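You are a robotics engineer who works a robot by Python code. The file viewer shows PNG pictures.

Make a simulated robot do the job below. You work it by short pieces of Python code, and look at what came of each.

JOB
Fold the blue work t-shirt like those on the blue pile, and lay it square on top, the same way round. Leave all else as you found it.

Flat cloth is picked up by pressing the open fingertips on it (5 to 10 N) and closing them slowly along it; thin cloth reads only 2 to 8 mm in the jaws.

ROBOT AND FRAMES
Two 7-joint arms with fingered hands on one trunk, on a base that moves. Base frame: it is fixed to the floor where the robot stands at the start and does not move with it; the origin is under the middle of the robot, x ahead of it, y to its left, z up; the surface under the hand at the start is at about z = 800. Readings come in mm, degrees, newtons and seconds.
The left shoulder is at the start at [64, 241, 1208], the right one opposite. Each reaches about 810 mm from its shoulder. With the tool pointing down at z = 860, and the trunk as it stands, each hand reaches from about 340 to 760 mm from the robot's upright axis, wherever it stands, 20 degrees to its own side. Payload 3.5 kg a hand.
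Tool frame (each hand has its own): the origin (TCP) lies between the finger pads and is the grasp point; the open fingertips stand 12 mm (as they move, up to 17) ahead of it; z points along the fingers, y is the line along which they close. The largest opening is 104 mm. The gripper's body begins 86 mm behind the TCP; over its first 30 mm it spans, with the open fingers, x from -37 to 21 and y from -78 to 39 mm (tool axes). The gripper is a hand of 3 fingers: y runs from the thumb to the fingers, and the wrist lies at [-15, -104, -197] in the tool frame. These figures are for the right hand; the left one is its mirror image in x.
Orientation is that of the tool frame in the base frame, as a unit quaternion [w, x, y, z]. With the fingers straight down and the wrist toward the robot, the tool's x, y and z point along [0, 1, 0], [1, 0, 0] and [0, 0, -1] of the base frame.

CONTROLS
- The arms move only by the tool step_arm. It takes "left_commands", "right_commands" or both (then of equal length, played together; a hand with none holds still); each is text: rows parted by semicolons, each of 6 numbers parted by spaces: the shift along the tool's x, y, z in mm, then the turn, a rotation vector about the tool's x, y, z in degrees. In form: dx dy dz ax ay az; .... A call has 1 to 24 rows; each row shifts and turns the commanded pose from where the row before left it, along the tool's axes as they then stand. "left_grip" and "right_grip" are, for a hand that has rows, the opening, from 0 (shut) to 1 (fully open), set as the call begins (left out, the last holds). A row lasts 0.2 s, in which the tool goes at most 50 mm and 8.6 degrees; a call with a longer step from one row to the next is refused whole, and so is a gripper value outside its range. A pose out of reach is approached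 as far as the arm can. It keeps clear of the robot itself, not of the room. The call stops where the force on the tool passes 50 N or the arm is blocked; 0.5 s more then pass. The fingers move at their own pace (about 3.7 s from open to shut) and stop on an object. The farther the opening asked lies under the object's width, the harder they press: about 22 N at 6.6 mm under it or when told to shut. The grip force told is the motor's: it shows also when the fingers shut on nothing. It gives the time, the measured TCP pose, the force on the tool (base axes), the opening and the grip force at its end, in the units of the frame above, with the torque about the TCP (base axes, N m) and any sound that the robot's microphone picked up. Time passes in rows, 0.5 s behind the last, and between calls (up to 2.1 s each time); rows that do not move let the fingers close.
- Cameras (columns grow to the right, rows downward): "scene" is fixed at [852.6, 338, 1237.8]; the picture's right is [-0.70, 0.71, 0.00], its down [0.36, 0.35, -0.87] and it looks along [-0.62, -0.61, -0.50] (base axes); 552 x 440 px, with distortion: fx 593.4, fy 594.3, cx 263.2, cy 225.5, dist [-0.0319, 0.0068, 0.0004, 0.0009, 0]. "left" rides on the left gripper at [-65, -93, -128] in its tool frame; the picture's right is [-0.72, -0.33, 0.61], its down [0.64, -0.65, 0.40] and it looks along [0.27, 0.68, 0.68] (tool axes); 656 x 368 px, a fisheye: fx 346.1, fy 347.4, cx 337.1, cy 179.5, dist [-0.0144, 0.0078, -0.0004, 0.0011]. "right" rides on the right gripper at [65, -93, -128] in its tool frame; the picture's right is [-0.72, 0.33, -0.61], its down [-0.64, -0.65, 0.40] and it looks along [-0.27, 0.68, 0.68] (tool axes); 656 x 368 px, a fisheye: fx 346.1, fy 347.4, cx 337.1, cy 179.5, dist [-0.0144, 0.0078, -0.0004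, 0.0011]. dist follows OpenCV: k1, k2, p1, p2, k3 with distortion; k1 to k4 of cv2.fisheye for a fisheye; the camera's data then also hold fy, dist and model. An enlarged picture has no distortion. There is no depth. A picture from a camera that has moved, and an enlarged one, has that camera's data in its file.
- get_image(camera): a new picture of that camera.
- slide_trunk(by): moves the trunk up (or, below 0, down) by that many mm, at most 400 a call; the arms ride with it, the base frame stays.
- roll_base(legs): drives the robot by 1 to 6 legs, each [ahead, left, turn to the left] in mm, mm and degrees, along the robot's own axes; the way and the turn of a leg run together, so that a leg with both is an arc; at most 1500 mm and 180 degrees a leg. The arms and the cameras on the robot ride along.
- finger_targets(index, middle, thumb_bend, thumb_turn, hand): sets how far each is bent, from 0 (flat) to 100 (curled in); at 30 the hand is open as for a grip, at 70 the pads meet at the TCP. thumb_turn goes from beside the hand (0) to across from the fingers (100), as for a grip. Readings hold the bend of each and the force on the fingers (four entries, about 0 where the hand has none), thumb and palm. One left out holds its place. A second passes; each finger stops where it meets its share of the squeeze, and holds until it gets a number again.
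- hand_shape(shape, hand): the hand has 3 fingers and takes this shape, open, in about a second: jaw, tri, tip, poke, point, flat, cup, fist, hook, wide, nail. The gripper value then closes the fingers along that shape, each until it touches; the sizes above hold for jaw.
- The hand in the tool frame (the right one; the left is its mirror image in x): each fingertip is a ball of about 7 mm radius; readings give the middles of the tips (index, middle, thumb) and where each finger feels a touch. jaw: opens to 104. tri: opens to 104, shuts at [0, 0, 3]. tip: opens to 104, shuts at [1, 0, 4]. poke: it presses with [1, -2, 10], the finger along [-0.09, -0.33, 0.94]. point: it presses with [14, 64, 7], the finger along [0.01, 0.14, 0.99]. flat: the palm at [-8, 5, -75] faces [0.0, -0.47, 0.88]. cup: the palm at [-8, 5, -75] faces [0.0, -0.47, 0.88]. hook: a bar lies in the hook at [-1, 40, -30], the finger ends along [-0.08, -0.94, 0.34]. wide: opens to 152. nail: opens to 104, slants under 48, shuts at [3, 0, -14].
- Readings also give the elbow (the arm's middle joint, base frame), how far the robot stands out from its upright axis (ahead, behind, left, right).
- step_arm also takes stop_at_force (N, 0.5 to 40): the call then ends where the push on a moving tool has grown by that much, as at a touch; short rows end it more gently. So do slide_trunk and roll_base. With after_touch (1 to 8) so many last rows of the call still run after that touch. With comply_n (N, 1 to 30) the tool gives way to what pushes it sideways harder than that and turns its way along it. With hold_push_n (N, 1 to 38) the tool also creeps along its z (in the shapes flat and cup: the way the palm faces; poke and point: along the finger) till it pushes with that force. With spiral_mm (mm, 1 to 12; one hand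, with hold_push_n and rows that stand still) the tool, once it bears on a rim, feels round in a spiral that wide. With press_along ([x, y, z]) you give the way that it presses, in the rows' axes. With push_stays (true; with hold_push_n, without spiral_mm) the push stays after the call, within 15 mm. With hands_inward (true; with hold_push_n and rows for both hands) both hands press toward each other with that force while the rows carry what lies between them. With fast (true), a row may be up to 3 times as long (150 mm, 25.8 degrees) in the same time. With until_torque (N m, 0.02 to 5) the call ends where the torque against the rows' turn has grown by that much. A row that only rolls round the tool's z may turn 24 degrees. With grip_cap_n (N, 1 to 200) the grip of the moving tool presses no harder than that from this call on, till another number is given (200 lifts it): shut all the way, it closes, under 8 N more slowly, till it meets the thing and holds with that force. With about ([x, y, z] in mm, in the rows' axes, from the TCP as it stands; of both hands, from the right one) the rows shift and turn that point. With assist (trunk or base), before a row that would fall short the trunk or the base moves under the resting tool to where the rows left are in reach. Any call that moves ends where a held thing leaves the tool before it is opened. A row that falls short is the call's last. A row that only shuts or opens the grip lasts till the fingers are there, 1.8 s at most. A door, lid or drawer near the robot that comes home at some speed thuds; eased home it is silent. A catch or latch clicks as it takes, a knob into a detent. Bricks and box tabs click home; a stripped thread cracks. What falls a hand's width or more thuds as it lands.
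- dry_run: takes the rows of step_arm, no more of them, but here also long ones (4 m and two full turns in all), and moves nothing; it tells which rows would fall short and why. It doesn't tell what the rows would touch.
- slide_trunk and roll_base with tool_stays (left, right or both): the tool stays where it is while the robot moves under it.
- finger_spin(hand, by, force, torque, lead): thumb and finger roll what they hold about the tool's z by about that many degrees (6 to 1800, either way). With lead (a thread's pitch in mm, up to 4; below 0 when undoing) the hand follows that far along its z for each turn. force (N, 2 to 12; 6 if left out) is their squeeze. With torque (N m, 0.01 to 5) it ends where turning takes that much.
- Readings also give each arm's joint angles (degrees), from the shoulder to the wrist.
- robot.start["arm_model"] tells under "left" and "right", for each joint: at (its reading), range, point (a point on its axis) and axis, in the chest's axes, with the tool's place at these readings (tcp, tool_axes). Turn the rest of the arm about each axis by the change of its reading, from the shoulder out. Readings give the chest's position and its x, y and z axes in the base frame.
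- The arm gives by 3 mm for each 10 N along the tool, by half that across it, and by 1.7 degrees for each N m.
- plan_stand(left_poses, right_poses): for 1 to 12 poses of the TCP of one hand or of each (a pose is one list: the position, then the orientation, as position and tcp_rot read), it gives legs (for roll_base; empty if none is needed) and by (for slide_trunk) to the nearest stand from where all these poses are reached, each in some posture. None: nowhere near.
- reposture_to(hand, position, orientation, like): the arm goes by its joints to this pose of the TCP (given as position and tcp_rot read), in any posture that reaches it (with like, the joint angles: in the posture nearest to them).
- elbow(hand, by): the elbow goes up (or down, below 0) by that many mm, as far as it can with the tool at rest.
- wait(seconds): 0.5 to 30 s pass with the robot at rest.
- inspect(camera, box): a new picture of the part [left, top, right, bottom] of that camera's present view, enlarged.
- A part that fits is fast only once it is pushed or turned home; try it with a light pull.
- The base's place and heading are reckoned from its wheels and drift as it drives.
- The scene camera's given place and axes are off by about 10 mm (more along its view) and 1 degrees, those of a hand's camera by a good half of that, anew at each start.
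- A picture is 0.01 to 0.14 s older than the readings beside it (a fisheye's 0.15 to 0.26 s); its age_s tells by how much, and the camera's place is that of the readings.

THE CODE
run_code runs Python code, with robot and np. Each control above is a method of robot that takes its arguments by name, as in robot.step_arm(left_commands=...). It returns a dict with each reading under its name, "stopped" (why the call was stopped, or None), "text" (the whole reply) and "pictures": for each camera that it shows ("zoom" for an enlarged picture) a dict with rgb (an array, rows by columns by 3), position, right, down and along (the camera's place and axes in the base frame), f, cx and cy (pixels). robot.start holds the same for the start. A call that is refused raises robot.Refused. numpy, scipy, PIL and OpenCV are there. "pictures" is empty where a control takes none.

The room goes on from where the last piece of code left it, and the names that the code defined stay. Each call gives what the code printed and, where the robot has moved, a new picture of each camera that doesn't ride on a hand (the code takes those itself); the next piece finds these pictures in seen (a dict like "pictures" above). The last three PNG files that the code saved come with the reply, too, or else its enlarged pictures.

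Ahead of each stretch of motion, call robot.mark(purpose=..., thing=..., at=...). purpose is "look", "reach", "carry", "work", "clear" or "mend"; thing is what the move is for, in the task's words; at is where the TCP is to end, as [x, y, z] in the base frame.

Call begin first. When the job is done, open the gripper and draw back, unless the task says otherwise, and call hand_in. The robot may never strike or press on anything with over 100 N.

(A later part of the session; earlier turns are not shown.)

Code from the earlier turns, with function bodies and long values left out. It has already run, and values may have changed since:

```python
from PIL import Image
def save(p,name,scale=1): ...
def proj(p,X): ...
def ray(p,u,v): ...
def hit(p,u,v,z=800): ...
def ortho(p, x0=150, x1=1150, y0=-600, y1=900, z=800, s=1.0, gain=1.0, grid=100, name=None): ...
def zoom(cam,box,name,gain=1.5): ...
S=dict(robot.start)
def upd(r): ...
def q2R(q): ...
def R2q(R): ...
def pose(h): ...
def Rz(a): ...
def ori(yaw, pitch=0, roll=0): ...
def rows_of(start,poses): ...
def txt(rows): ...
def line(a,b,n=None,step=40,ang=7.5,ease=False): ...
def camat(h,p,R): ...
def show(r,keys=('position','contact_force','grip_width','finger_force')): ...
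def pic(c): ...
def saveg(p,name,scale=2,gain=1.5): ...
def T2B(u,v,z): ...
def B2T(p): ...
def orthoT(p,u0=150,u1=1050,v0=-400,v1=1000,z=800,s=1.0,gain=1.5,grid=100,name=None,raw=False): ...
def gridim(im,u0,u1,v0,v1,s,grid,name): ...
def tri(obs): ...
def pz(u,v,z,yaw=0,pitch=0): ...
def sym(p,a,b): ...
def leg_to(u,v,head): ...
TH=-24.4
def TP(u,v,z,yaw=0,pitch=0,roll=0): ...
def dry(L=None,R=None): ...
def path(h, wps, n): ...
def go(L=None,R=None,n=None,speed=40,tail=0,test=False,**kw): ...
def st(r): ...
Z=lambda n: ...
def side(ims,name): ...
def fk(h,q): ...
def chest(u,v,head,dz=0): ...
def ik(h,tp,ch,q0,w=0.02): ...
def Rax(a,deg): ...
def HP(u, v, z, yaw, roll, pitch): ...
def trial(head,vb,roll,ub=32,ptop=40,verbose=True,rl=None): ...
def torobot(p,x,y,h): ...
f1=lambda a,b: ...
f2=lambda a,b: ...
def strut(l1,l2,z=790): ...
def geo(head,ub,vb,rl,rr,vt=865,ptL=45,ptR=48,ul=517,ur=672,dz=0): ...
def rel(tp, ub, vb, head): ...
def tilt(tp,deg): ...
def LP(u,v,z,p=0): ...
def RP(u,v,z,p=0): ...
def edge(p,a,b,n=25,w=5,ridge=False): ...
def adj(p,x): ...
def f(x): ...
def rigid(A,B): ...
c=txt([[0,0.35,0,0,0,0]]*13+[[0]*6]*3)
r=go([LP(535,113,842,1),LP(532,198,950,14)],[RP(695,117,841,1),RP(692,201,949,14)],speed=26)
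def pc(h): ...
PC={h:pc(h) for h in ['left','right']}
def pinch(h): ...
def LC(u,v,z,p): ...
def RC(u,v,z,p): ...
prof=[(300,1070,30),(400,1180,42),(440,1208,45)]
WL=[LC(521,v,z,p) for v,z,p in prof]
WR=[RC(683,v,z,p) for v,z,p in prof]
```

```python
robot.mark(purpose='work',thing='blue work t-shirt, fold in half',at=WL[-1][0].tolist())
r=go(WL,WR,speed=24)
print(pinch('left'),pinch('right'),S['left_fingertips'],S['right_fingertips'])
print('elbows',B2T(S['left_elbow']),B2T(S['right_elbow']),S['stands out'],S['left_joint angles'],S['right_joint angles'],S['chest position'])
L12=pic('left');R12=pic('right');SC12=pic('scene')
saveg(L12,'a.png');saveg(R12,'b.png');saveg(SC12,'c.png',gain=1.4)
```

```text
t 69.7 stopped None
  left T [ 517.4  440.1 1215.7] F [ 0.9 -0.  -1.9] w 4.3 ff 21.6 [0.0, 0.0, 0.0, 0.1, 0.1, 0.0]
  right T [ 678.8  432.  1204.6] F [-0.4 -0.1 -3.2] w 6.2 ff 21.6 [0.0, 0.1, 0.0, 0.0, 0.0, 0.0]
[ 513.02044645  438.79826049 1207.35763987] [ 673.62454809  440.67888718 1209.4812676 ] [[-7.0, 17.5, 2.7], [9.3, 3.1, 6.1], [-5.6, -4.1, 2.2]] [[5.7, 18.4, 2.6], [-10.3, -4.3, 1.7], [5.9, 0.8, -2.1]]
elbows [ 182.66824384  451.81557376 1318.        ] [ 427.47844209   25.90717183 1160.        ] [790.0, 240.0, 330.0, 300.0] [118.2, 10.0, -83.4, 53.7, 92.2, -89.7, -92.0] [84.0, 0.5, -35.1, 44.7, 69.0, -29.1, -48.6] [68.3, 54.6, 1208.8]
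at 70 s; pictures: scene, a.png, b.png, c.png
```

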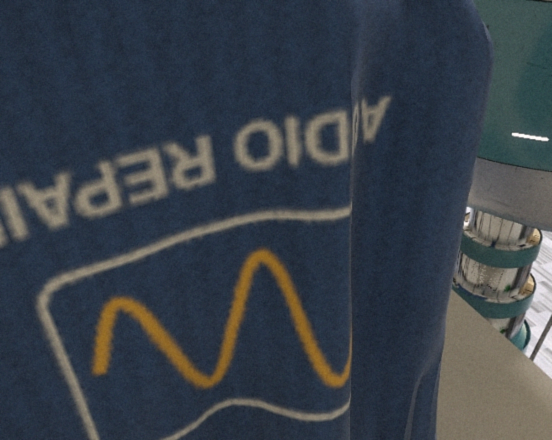

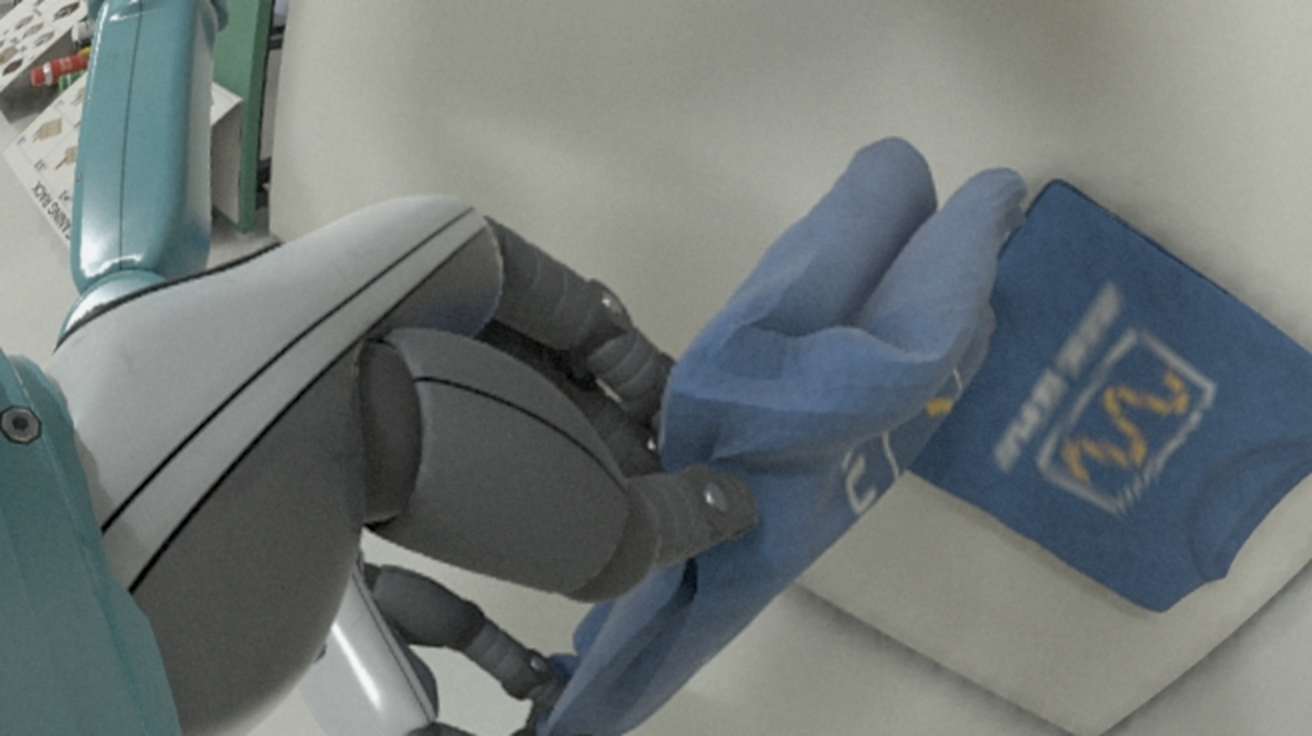

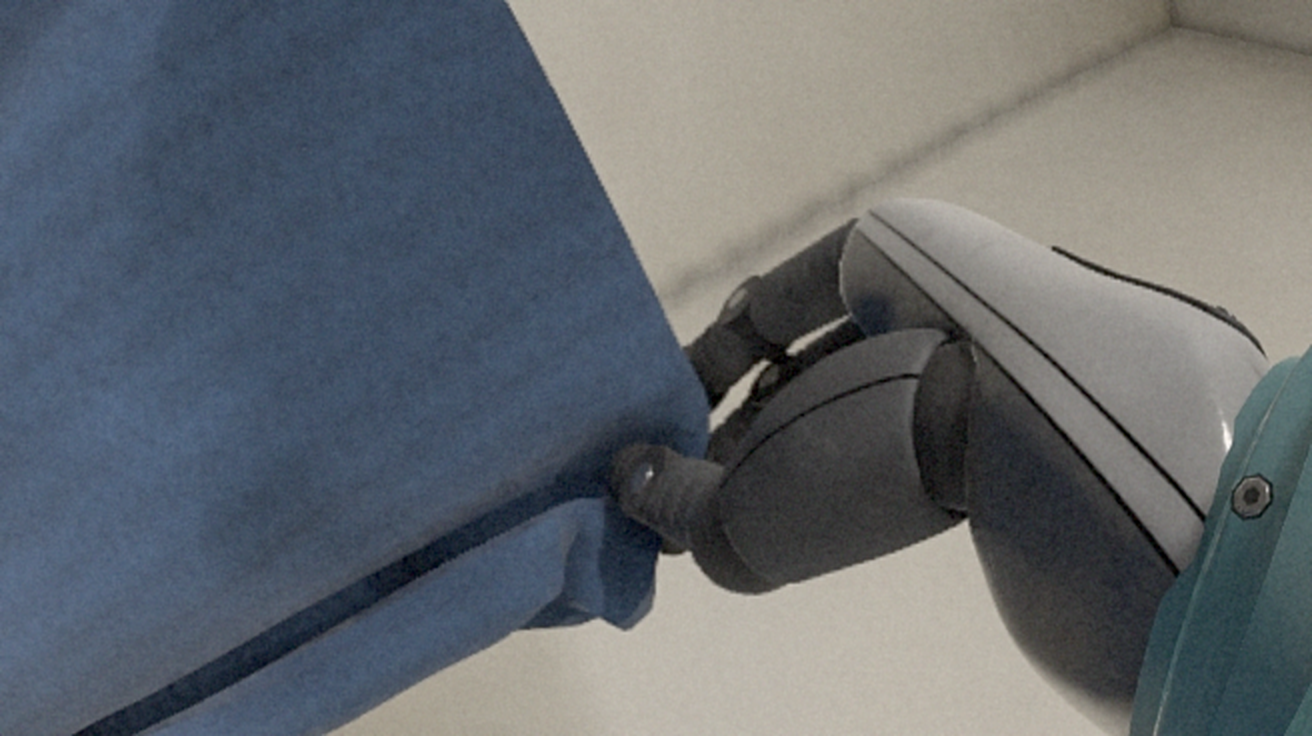

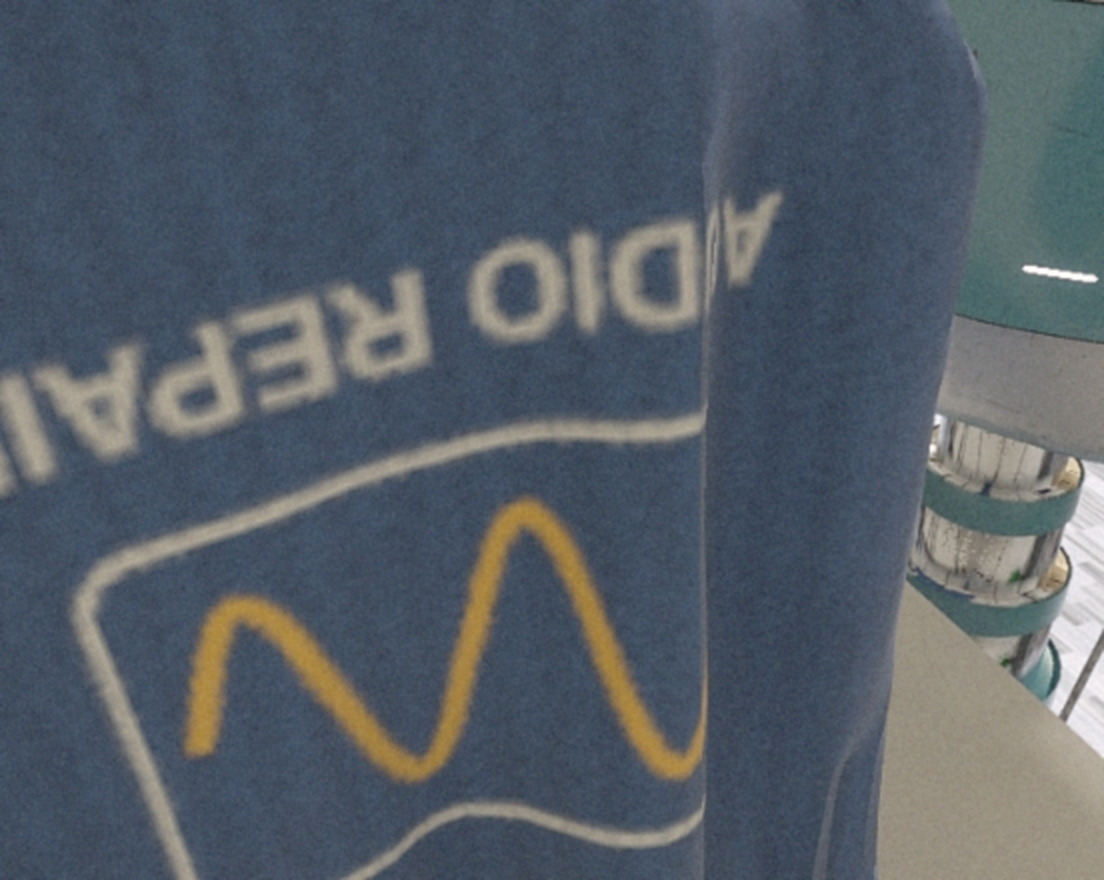

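```python
orthoT(L12,350,850,400,1050,z=827,s=1.8,grid=50,name='a.png')
orthoT(L12,150,1000,200,1100,z=800,s=1.0,grid=50,name='b.png')
zoom('left',[380,30,600,250],'c.png',1.6);
```

```text
at 72 s; pictures: a.png, b.png, c.png
```

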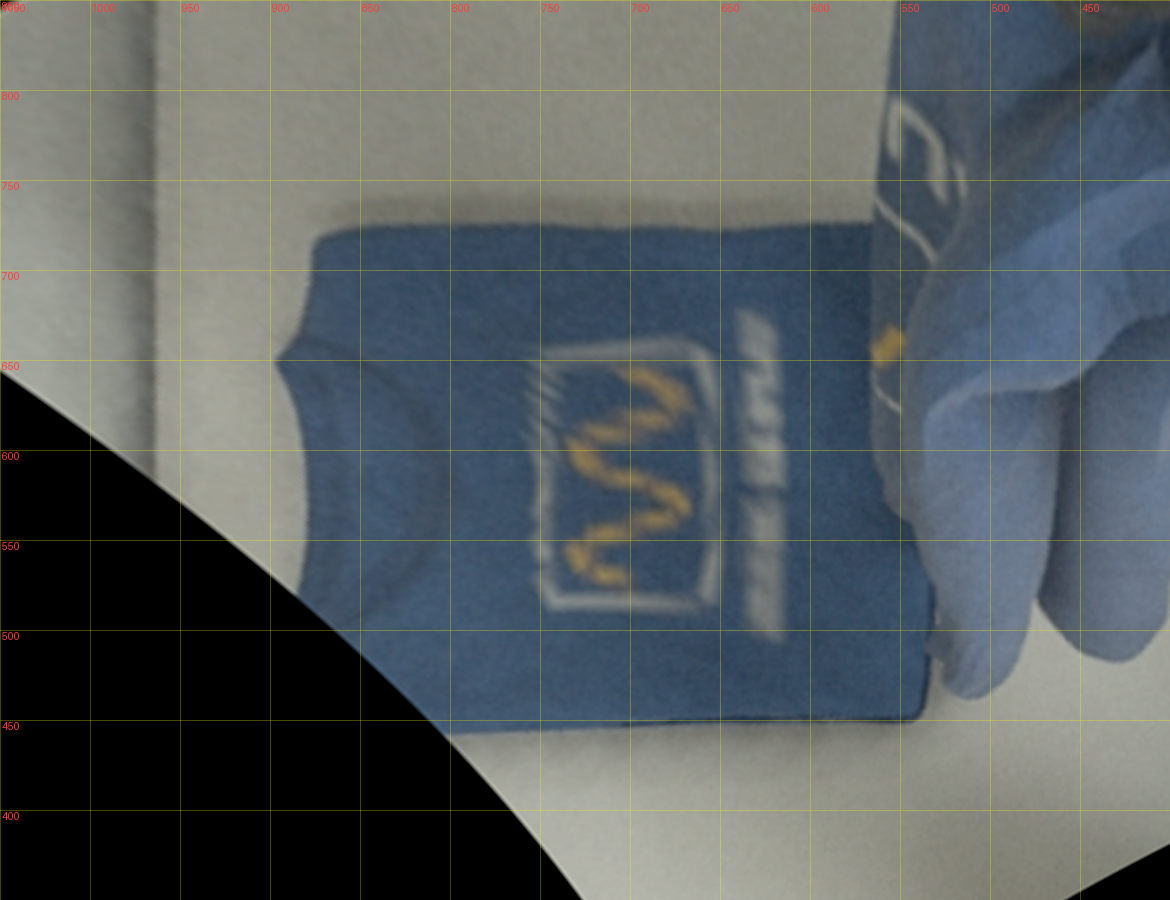

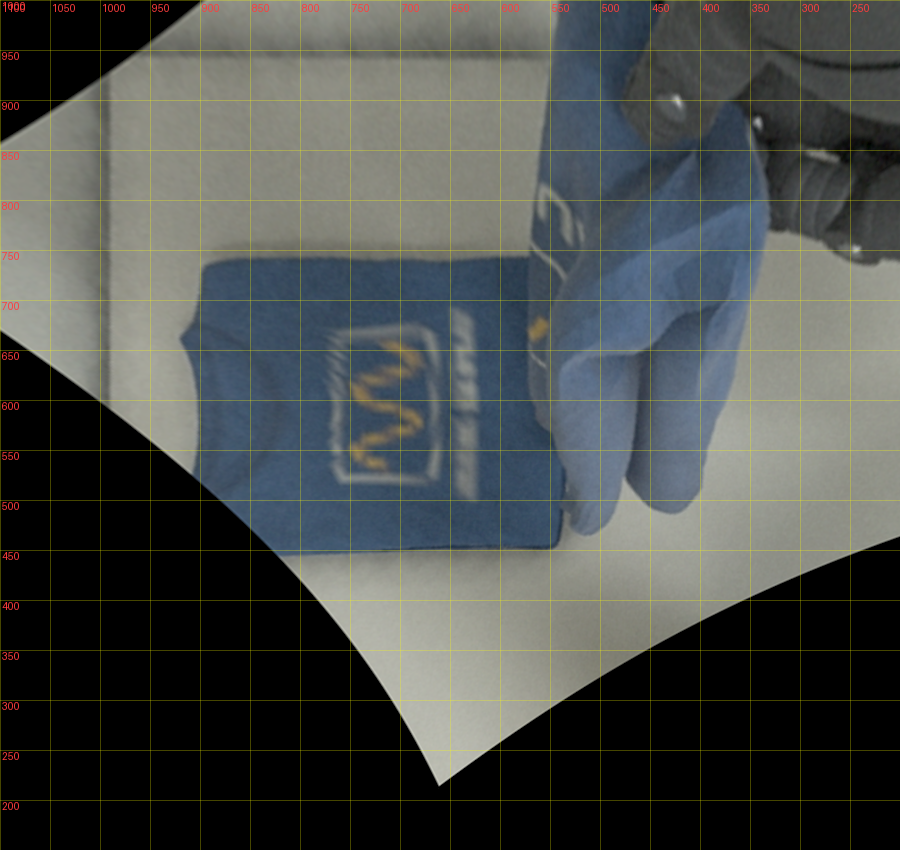

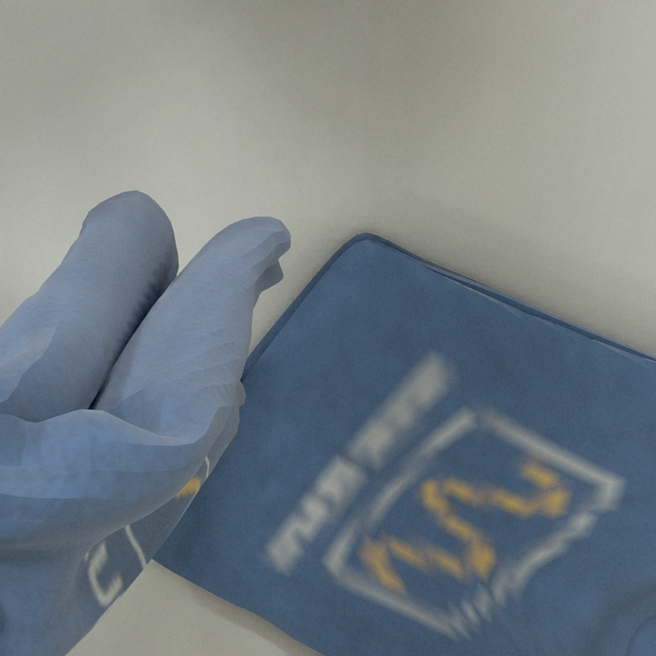

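```python
x,y,hd=S['robot x, y, heading']; bt=B2T([x,y,0]); print(bt,hd-TH)
lg=leg_to(bt[0]-5,bt[1]+436,hd-TH); print(lg)
robot.mark(purpose='carry',thing='blue work t-shirt, to the blue pile',at=T2B(512,876,1215).tolist())
r=upd(robot.roll_base(legs=[lg])); st(r); print(S['robot x, y, heading'],B2T(S['robot x, y, heading'][:2]+[0]))
print(pinch('left'),pinch('right'),'elbow',B2T(S['left_elbow']))
L13=pic('left');R13=pic('right')
saveg(L13,'a.png');saveg(R13,'b.png')
side([orthoT(L13,350,850,400,1050,z=827,s=1.3,grid=50),orthoT(R13,350,850,400,1050,z=827,s=1.3,grid=50)],'c.png')
```

```text
[ 1.05562043 59.8847699   0.        ] 27.799999999999997
[198.92167031211713, 388.0092383954759, -1.3322676295501878e-15]
t 79.4 stopped stopped in leg 1: the robot was blocked (the scanner: something stands in the base's way); the commanded pose is now the measured one
  left T [ 518.1  866.5 1215.3] F [ 0.6 -0.2 -1.4] w 4.3 ff 22.1 [0.0, 0.0, 0.1, 0.0, 0.0, 0.0]
  right T [ 679.6  858.4 1204.8] F [-0.7  0.  -3.1] w 6.2 ff 21.8 [0.0, 0.0, 0.0, 0.0, 0.0, 0.0]
[200.5, 439.2, 3.8] [  1.15660841 482.79970201   0.        ]
[ 513.69880717  865.23603322 1206.96552813] [ 674.37843118  867.06724565 1209.67835015] elbow [ 182.16647014  876.54342571 1317.        ]
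at 79 s; pictures: scene, a.png, b.png, c.png
```

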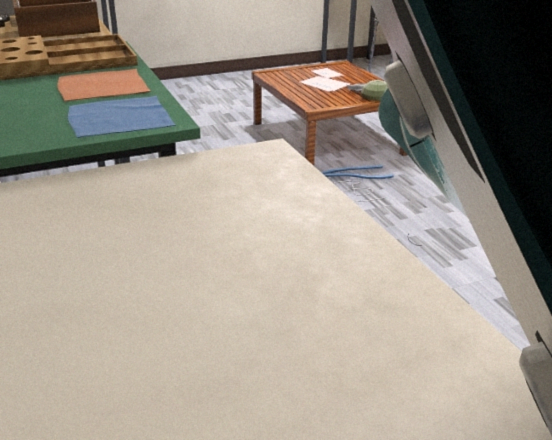

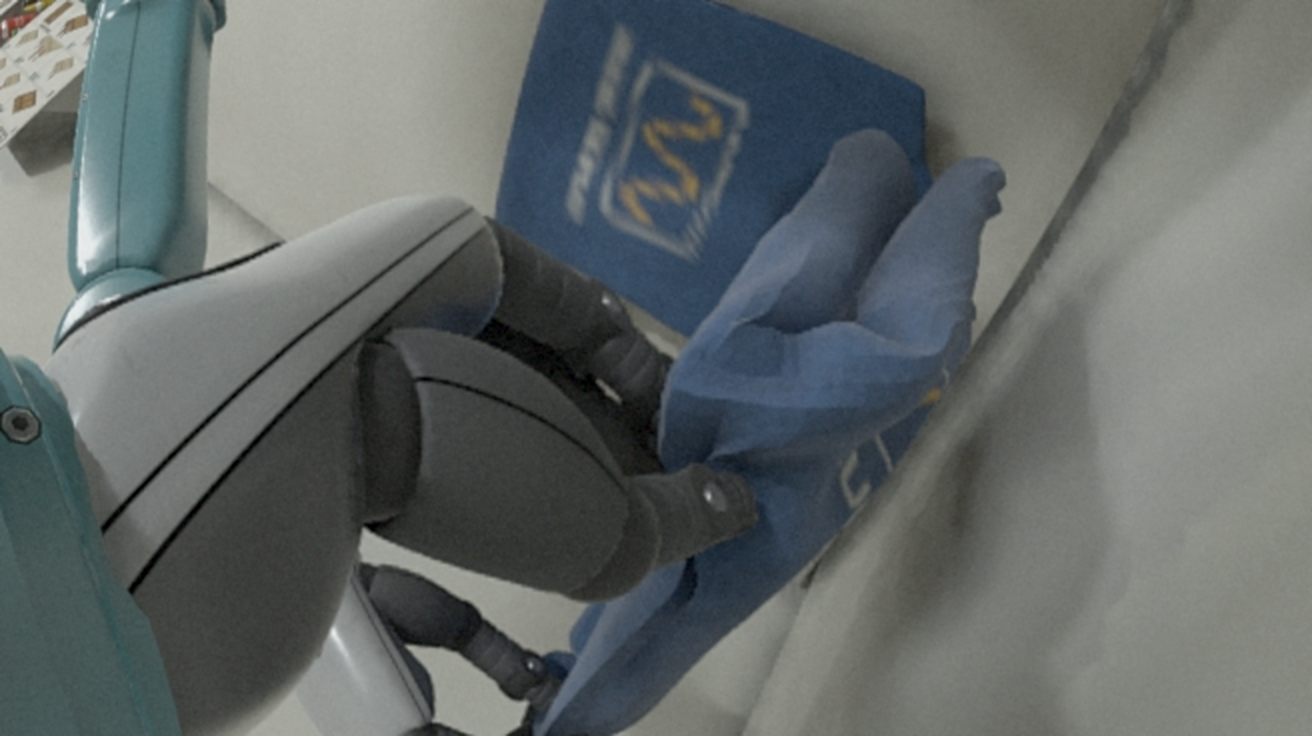

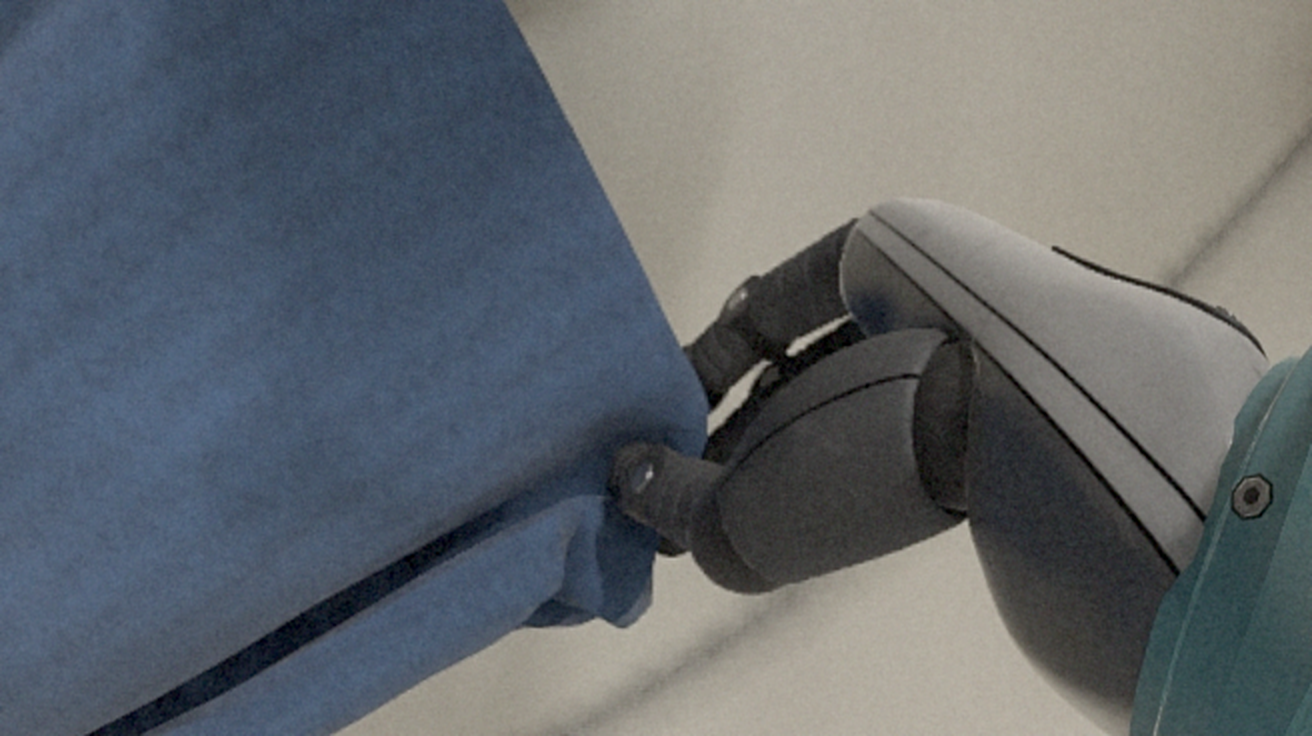

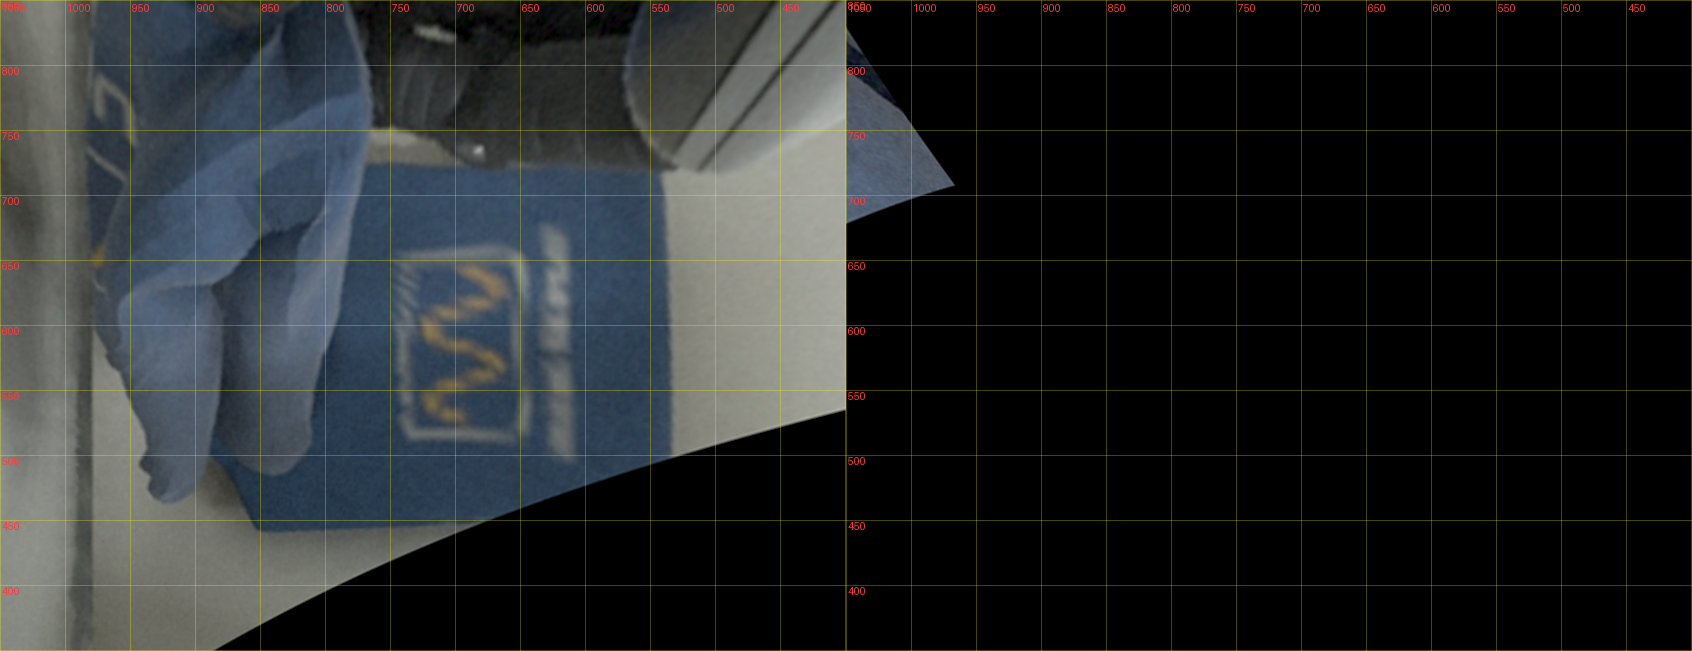

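```python
PC={h:pc(h) for h in ['left','right']}
UL,UR=507,668.5
prof=[(890,1190,48),(900,1160,50),(880,1135,48),(800,1072,42),(700,985,34),(615,903,26),(566,862,20)]
WL=[LC(UL,v,z,p) for v,z,p in prof];WR=[RC(UR,v,z,p) for v,z,p in prof]
dry(WL,WR)
chn=chest(*B2T(S['robot x, y, heading'][:2]+[0])[:2],S['robot x, y, heading'][2]-TH)
q=np.array(S['left_joint angles'])
for w in WL:
    q,e,pts=ik('left',w,chn,q); print(round(e,1),q.round(0),pts[3].round(0),pts[5].round(0))
orthoT(L13,300,800,700,1100,z=800,s=1.5,grid=50,name='a.png');
```

```text
every row is in reach
left fingertips at the last pose, as now bent (base frame): [[692.0, 297.0, 860.0], [710.0, 300.0, 867.0], [701.0, 314.0, 867.0]]
right fingertips at the last pose, as now bent (base frame): [[847.0, 248.0, 863.0], [850.0, 220.0, 863.0], [838.0, 232.0, 860.0]]
0.0 [116.  13. -85.  57.  90. -88. -93.] [ 172.  891. 1309.] [ 431.  834. 1399.]
0.0 [114.  16. -87.  62.  87. -85. -91.] [ 169.  903. 1295.] [ 431.  837. 1367.]
0.0 [112.  16. -87.  66.  87. -83. -87.] [ 170.  907. 1283.] [ 431.  824. 1344.]
0.0 [106.  13. -88.  75.  85. -77. -74.] [ 186.  897. 1253.] [ 431.  766. 1286.]
0.0 [ 96.   6. -90.  77.  80. -68. -62.] [ 209.  867. 1204.] [ 431.  696. 1201.]
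0.0 [ 86.  -2. -93.  72.  74. -57. -57.] [ 222.  825. 1150.] [ 431.  641. 1118.]
0.0 [ 80.  -7. -94.  66.  73. -51. -57.] [ 223.  796. 1119.] [ 431.  615. 1073.]
at 79 s; pictures: scene, a.png
```

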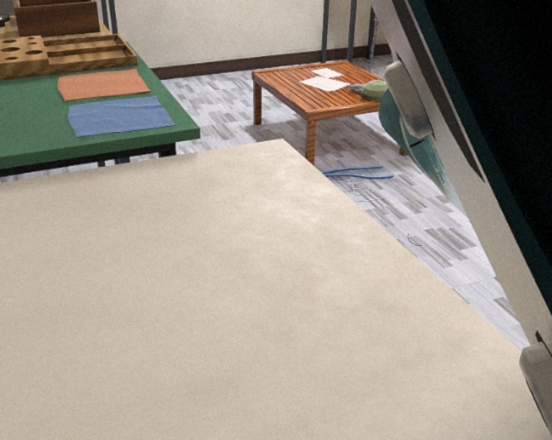

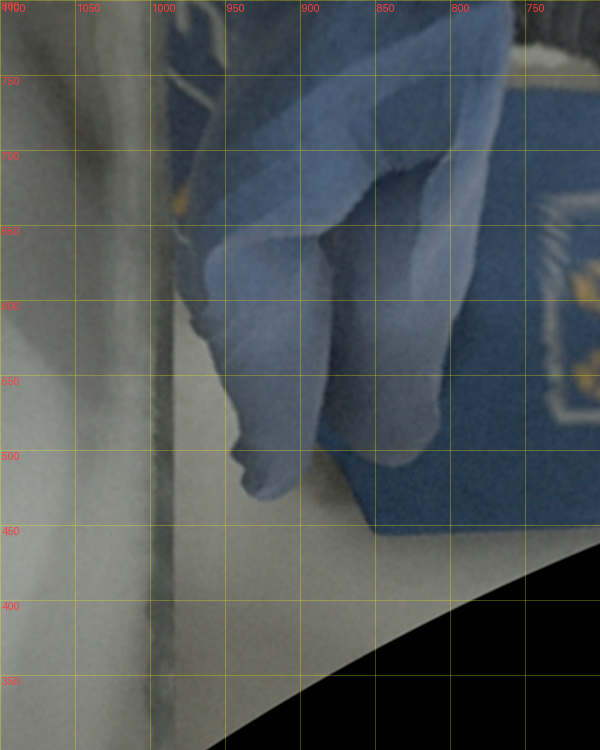

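```python
UL,UR=508.5,670.5
prof=[(889,1190,48),(897,1162,50),(880,1136,48),(800,1072,42),(745,1025,38)]
WL=[LC(UL,v,z,p) for v,z,p in prof];WR=[RC(UR,v,z,p) for v,z,p in prof]
robot.mark(purpose='carry',thing='blue work t-shirt, onto the blue pile',at=WL[-1][0].tolist())
r=go(WL,WR,speed=15)
print(pinch('left'),pinch('right'))
L14=pic('left');R14=pic('right')
saveg(L14,'a.png');saveg(R14,'b.png')
orthoT(L14,350,850,450,1050,z=835,s=1.6,grid=50,name='c.png');
```

```text
t 83.6 stopped None
  left T [ 513.7  747.2 1033.2] F [ 1.5  0.1 -1.1] w 4.3 ff 22.0 [0.1, 0.0, 0.1, 0.1, 0.1, 0.1]
  right T [ 675.8  735.3 1020.8] F [-0.8  0.2 -2. ] w 6.2 ff 21.7 [0.1, 0.0, 0.0, 0.0, 0.1, 0.1]
[ 509.2619699   744.96633528 1025.08988401] [ 670.69593595  744.62603834 1024.52729251]
at 84 s; pictures: scene, a.png, b.png, c.png
```

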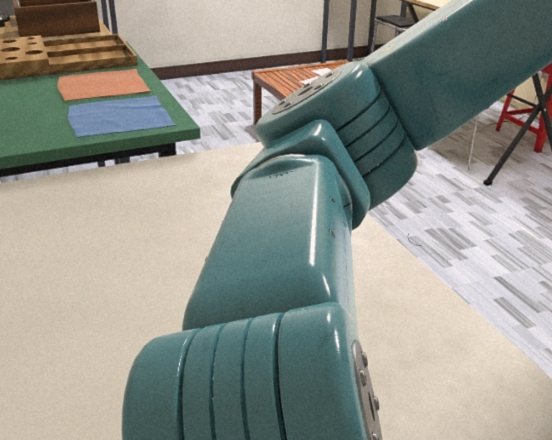

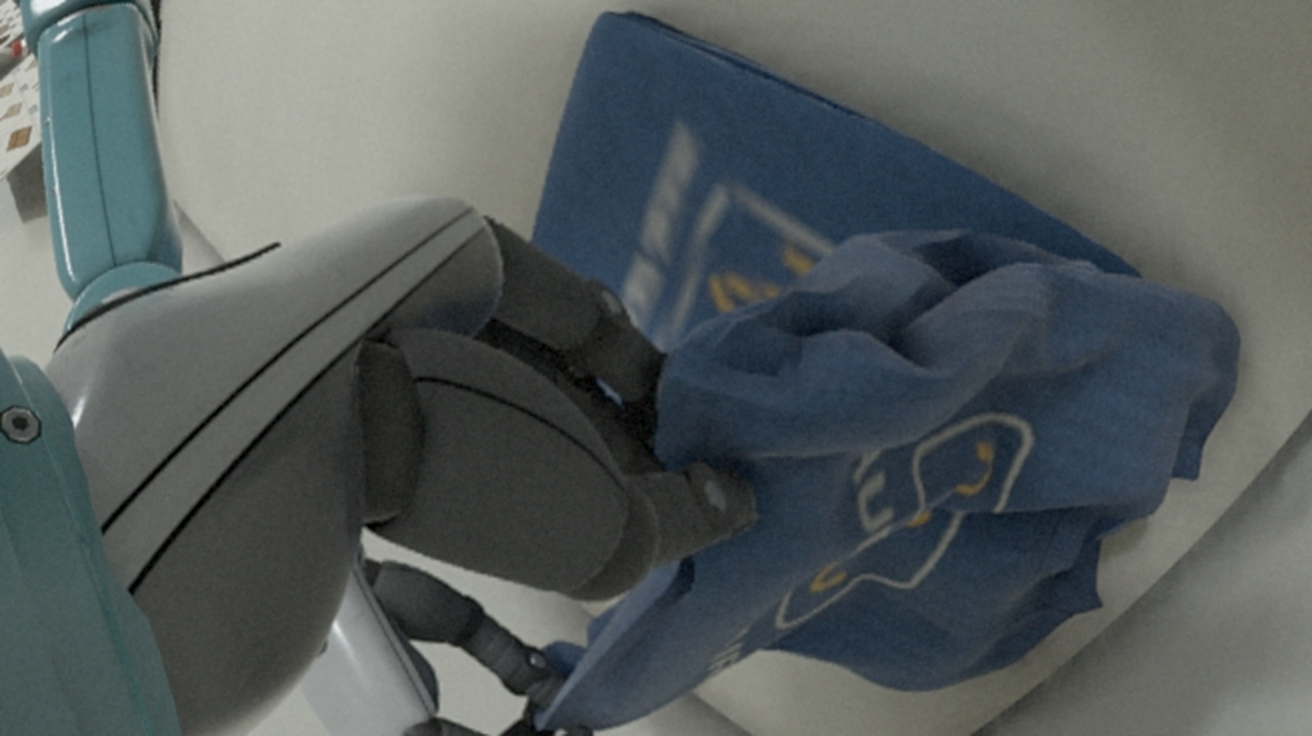

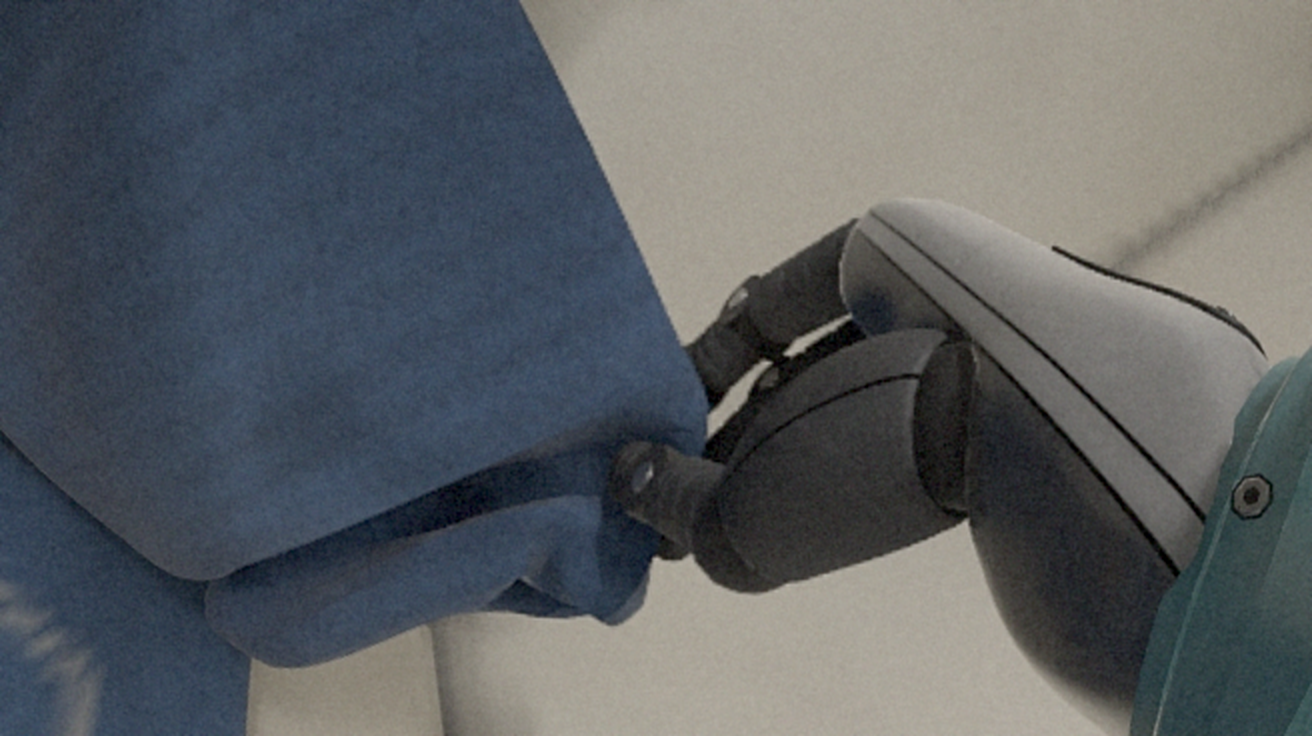

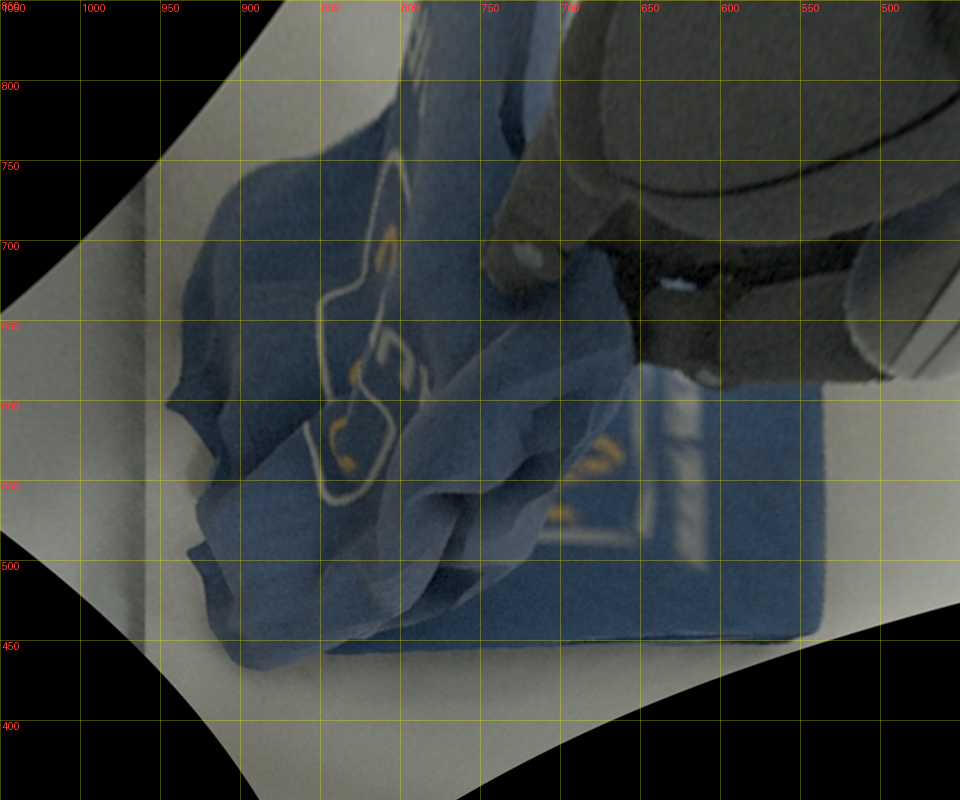

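```python
ze=zoom('left',[380,100,640,360],'a.png',1.9)
zf=zoom('left',[500,180,640,350],'b.png',2.0)
im=Image.open('a.png');im.resize((im.width*2,im.height*2),Image.LANCZOS).save('a.png')
```

```text
at 85 s; pictures: b.png, a.png
```

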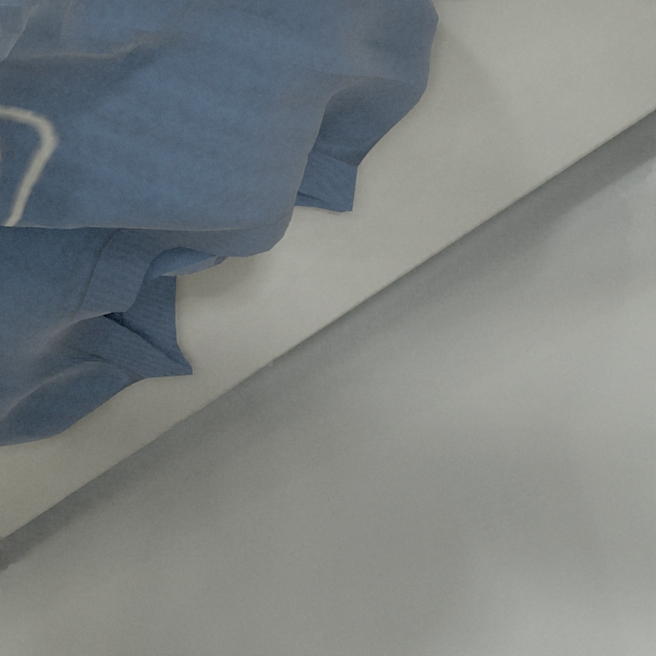

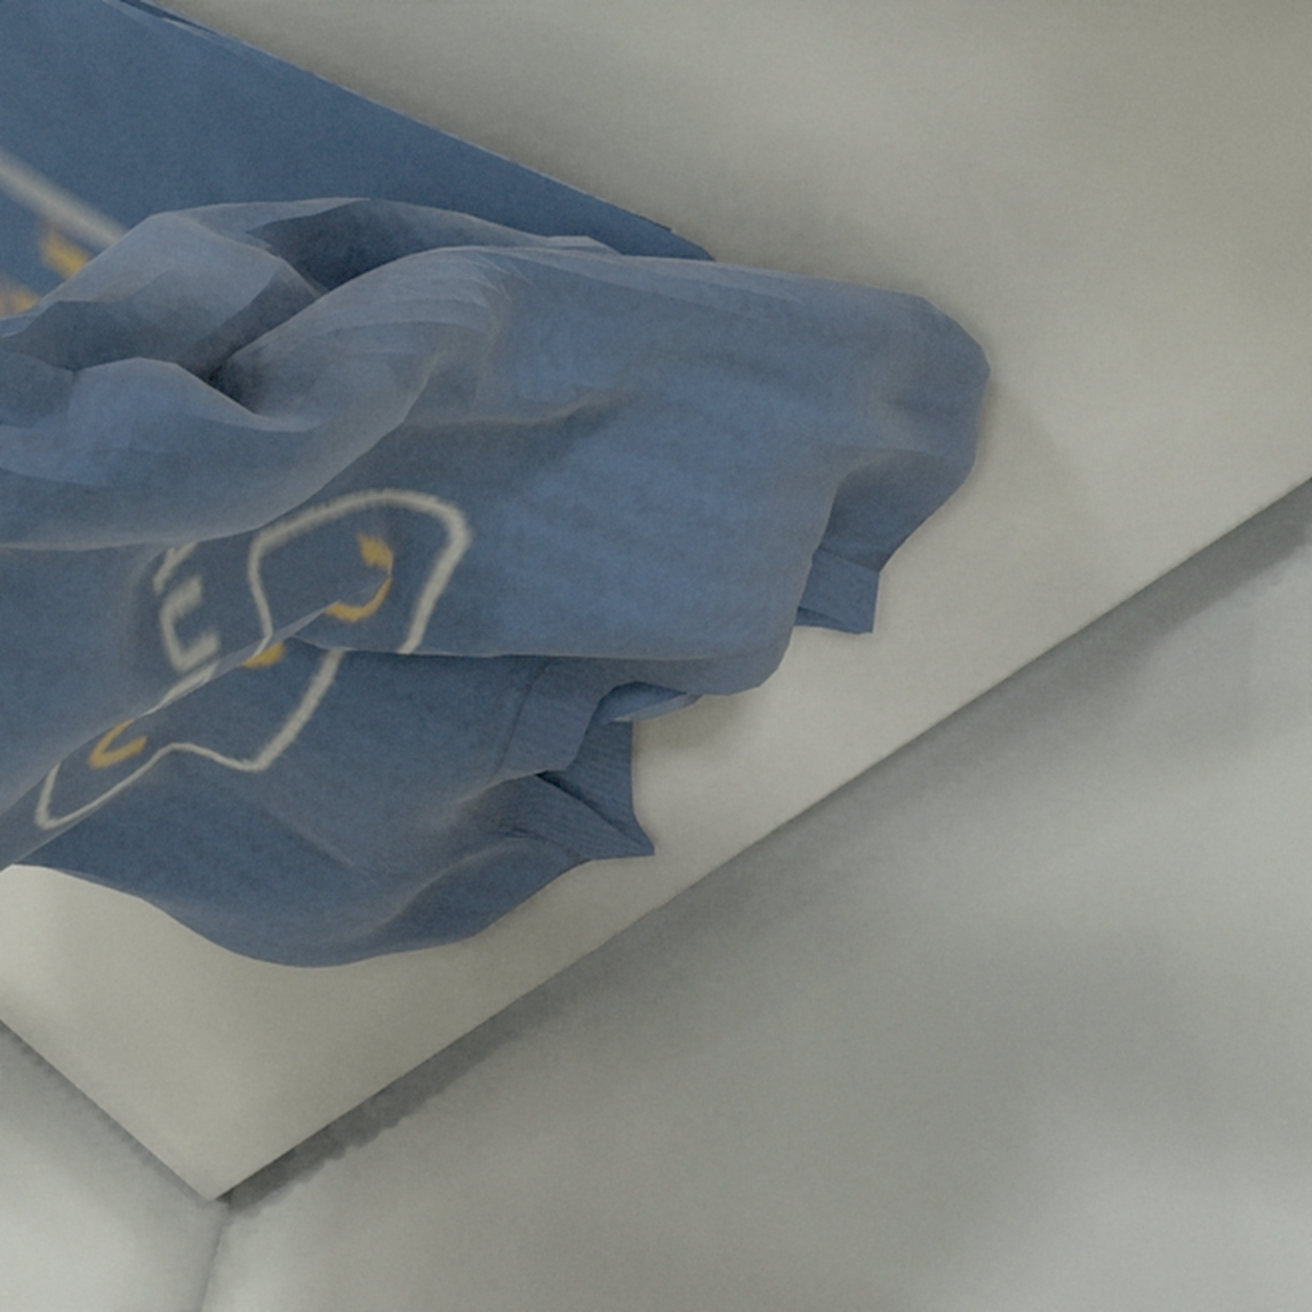

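```python
prof=[(670,970,32),(605,912,26),(564,866,20)]
WL=[LC(UL,v,z,p) for v,z,p in prof];WR=[RC(UR,v,z,p) for v,z,p in prof]
robot.mark(purpose='carry',thing='blue work t-shirt, onto the blue pile',at=WL[-1][0].tolist())
r=go(WL,WR,speed=16)
print(pinch('left'),pinch('right'))
L15=pic('left');R15=pic('right')
saveg(L15,'a.png');saveg(R15,'b.png')
side([orthoT(L15,350,850,450,1000,z=845,s=1.4,grid=50),orthoT(R15,350,850,450,1000,z=845,s=1.4,grid=50)],'c.png')
```

```text
t 88.7 stopped None
  left T [512.3 569.  873.6] F [ 1.5  0.7 -0.2] w 4.3 ff 22.2 [0.2, 0.0, 0.1, 0.0, 0.0, 0.0]
  right T [674.5 554.8 866.1] F [-1.   0.7 -0.7] w 6.2 ff 22.1 [0.1, 0.1, 0.0, 0.0, 0.1, 0.0]
[508.05096823 563.48132891 866.70601512] [669.54291106 565.27637808 866.44158913]
at 89 s; pictures: scene, a.png, b.png, c.png
```

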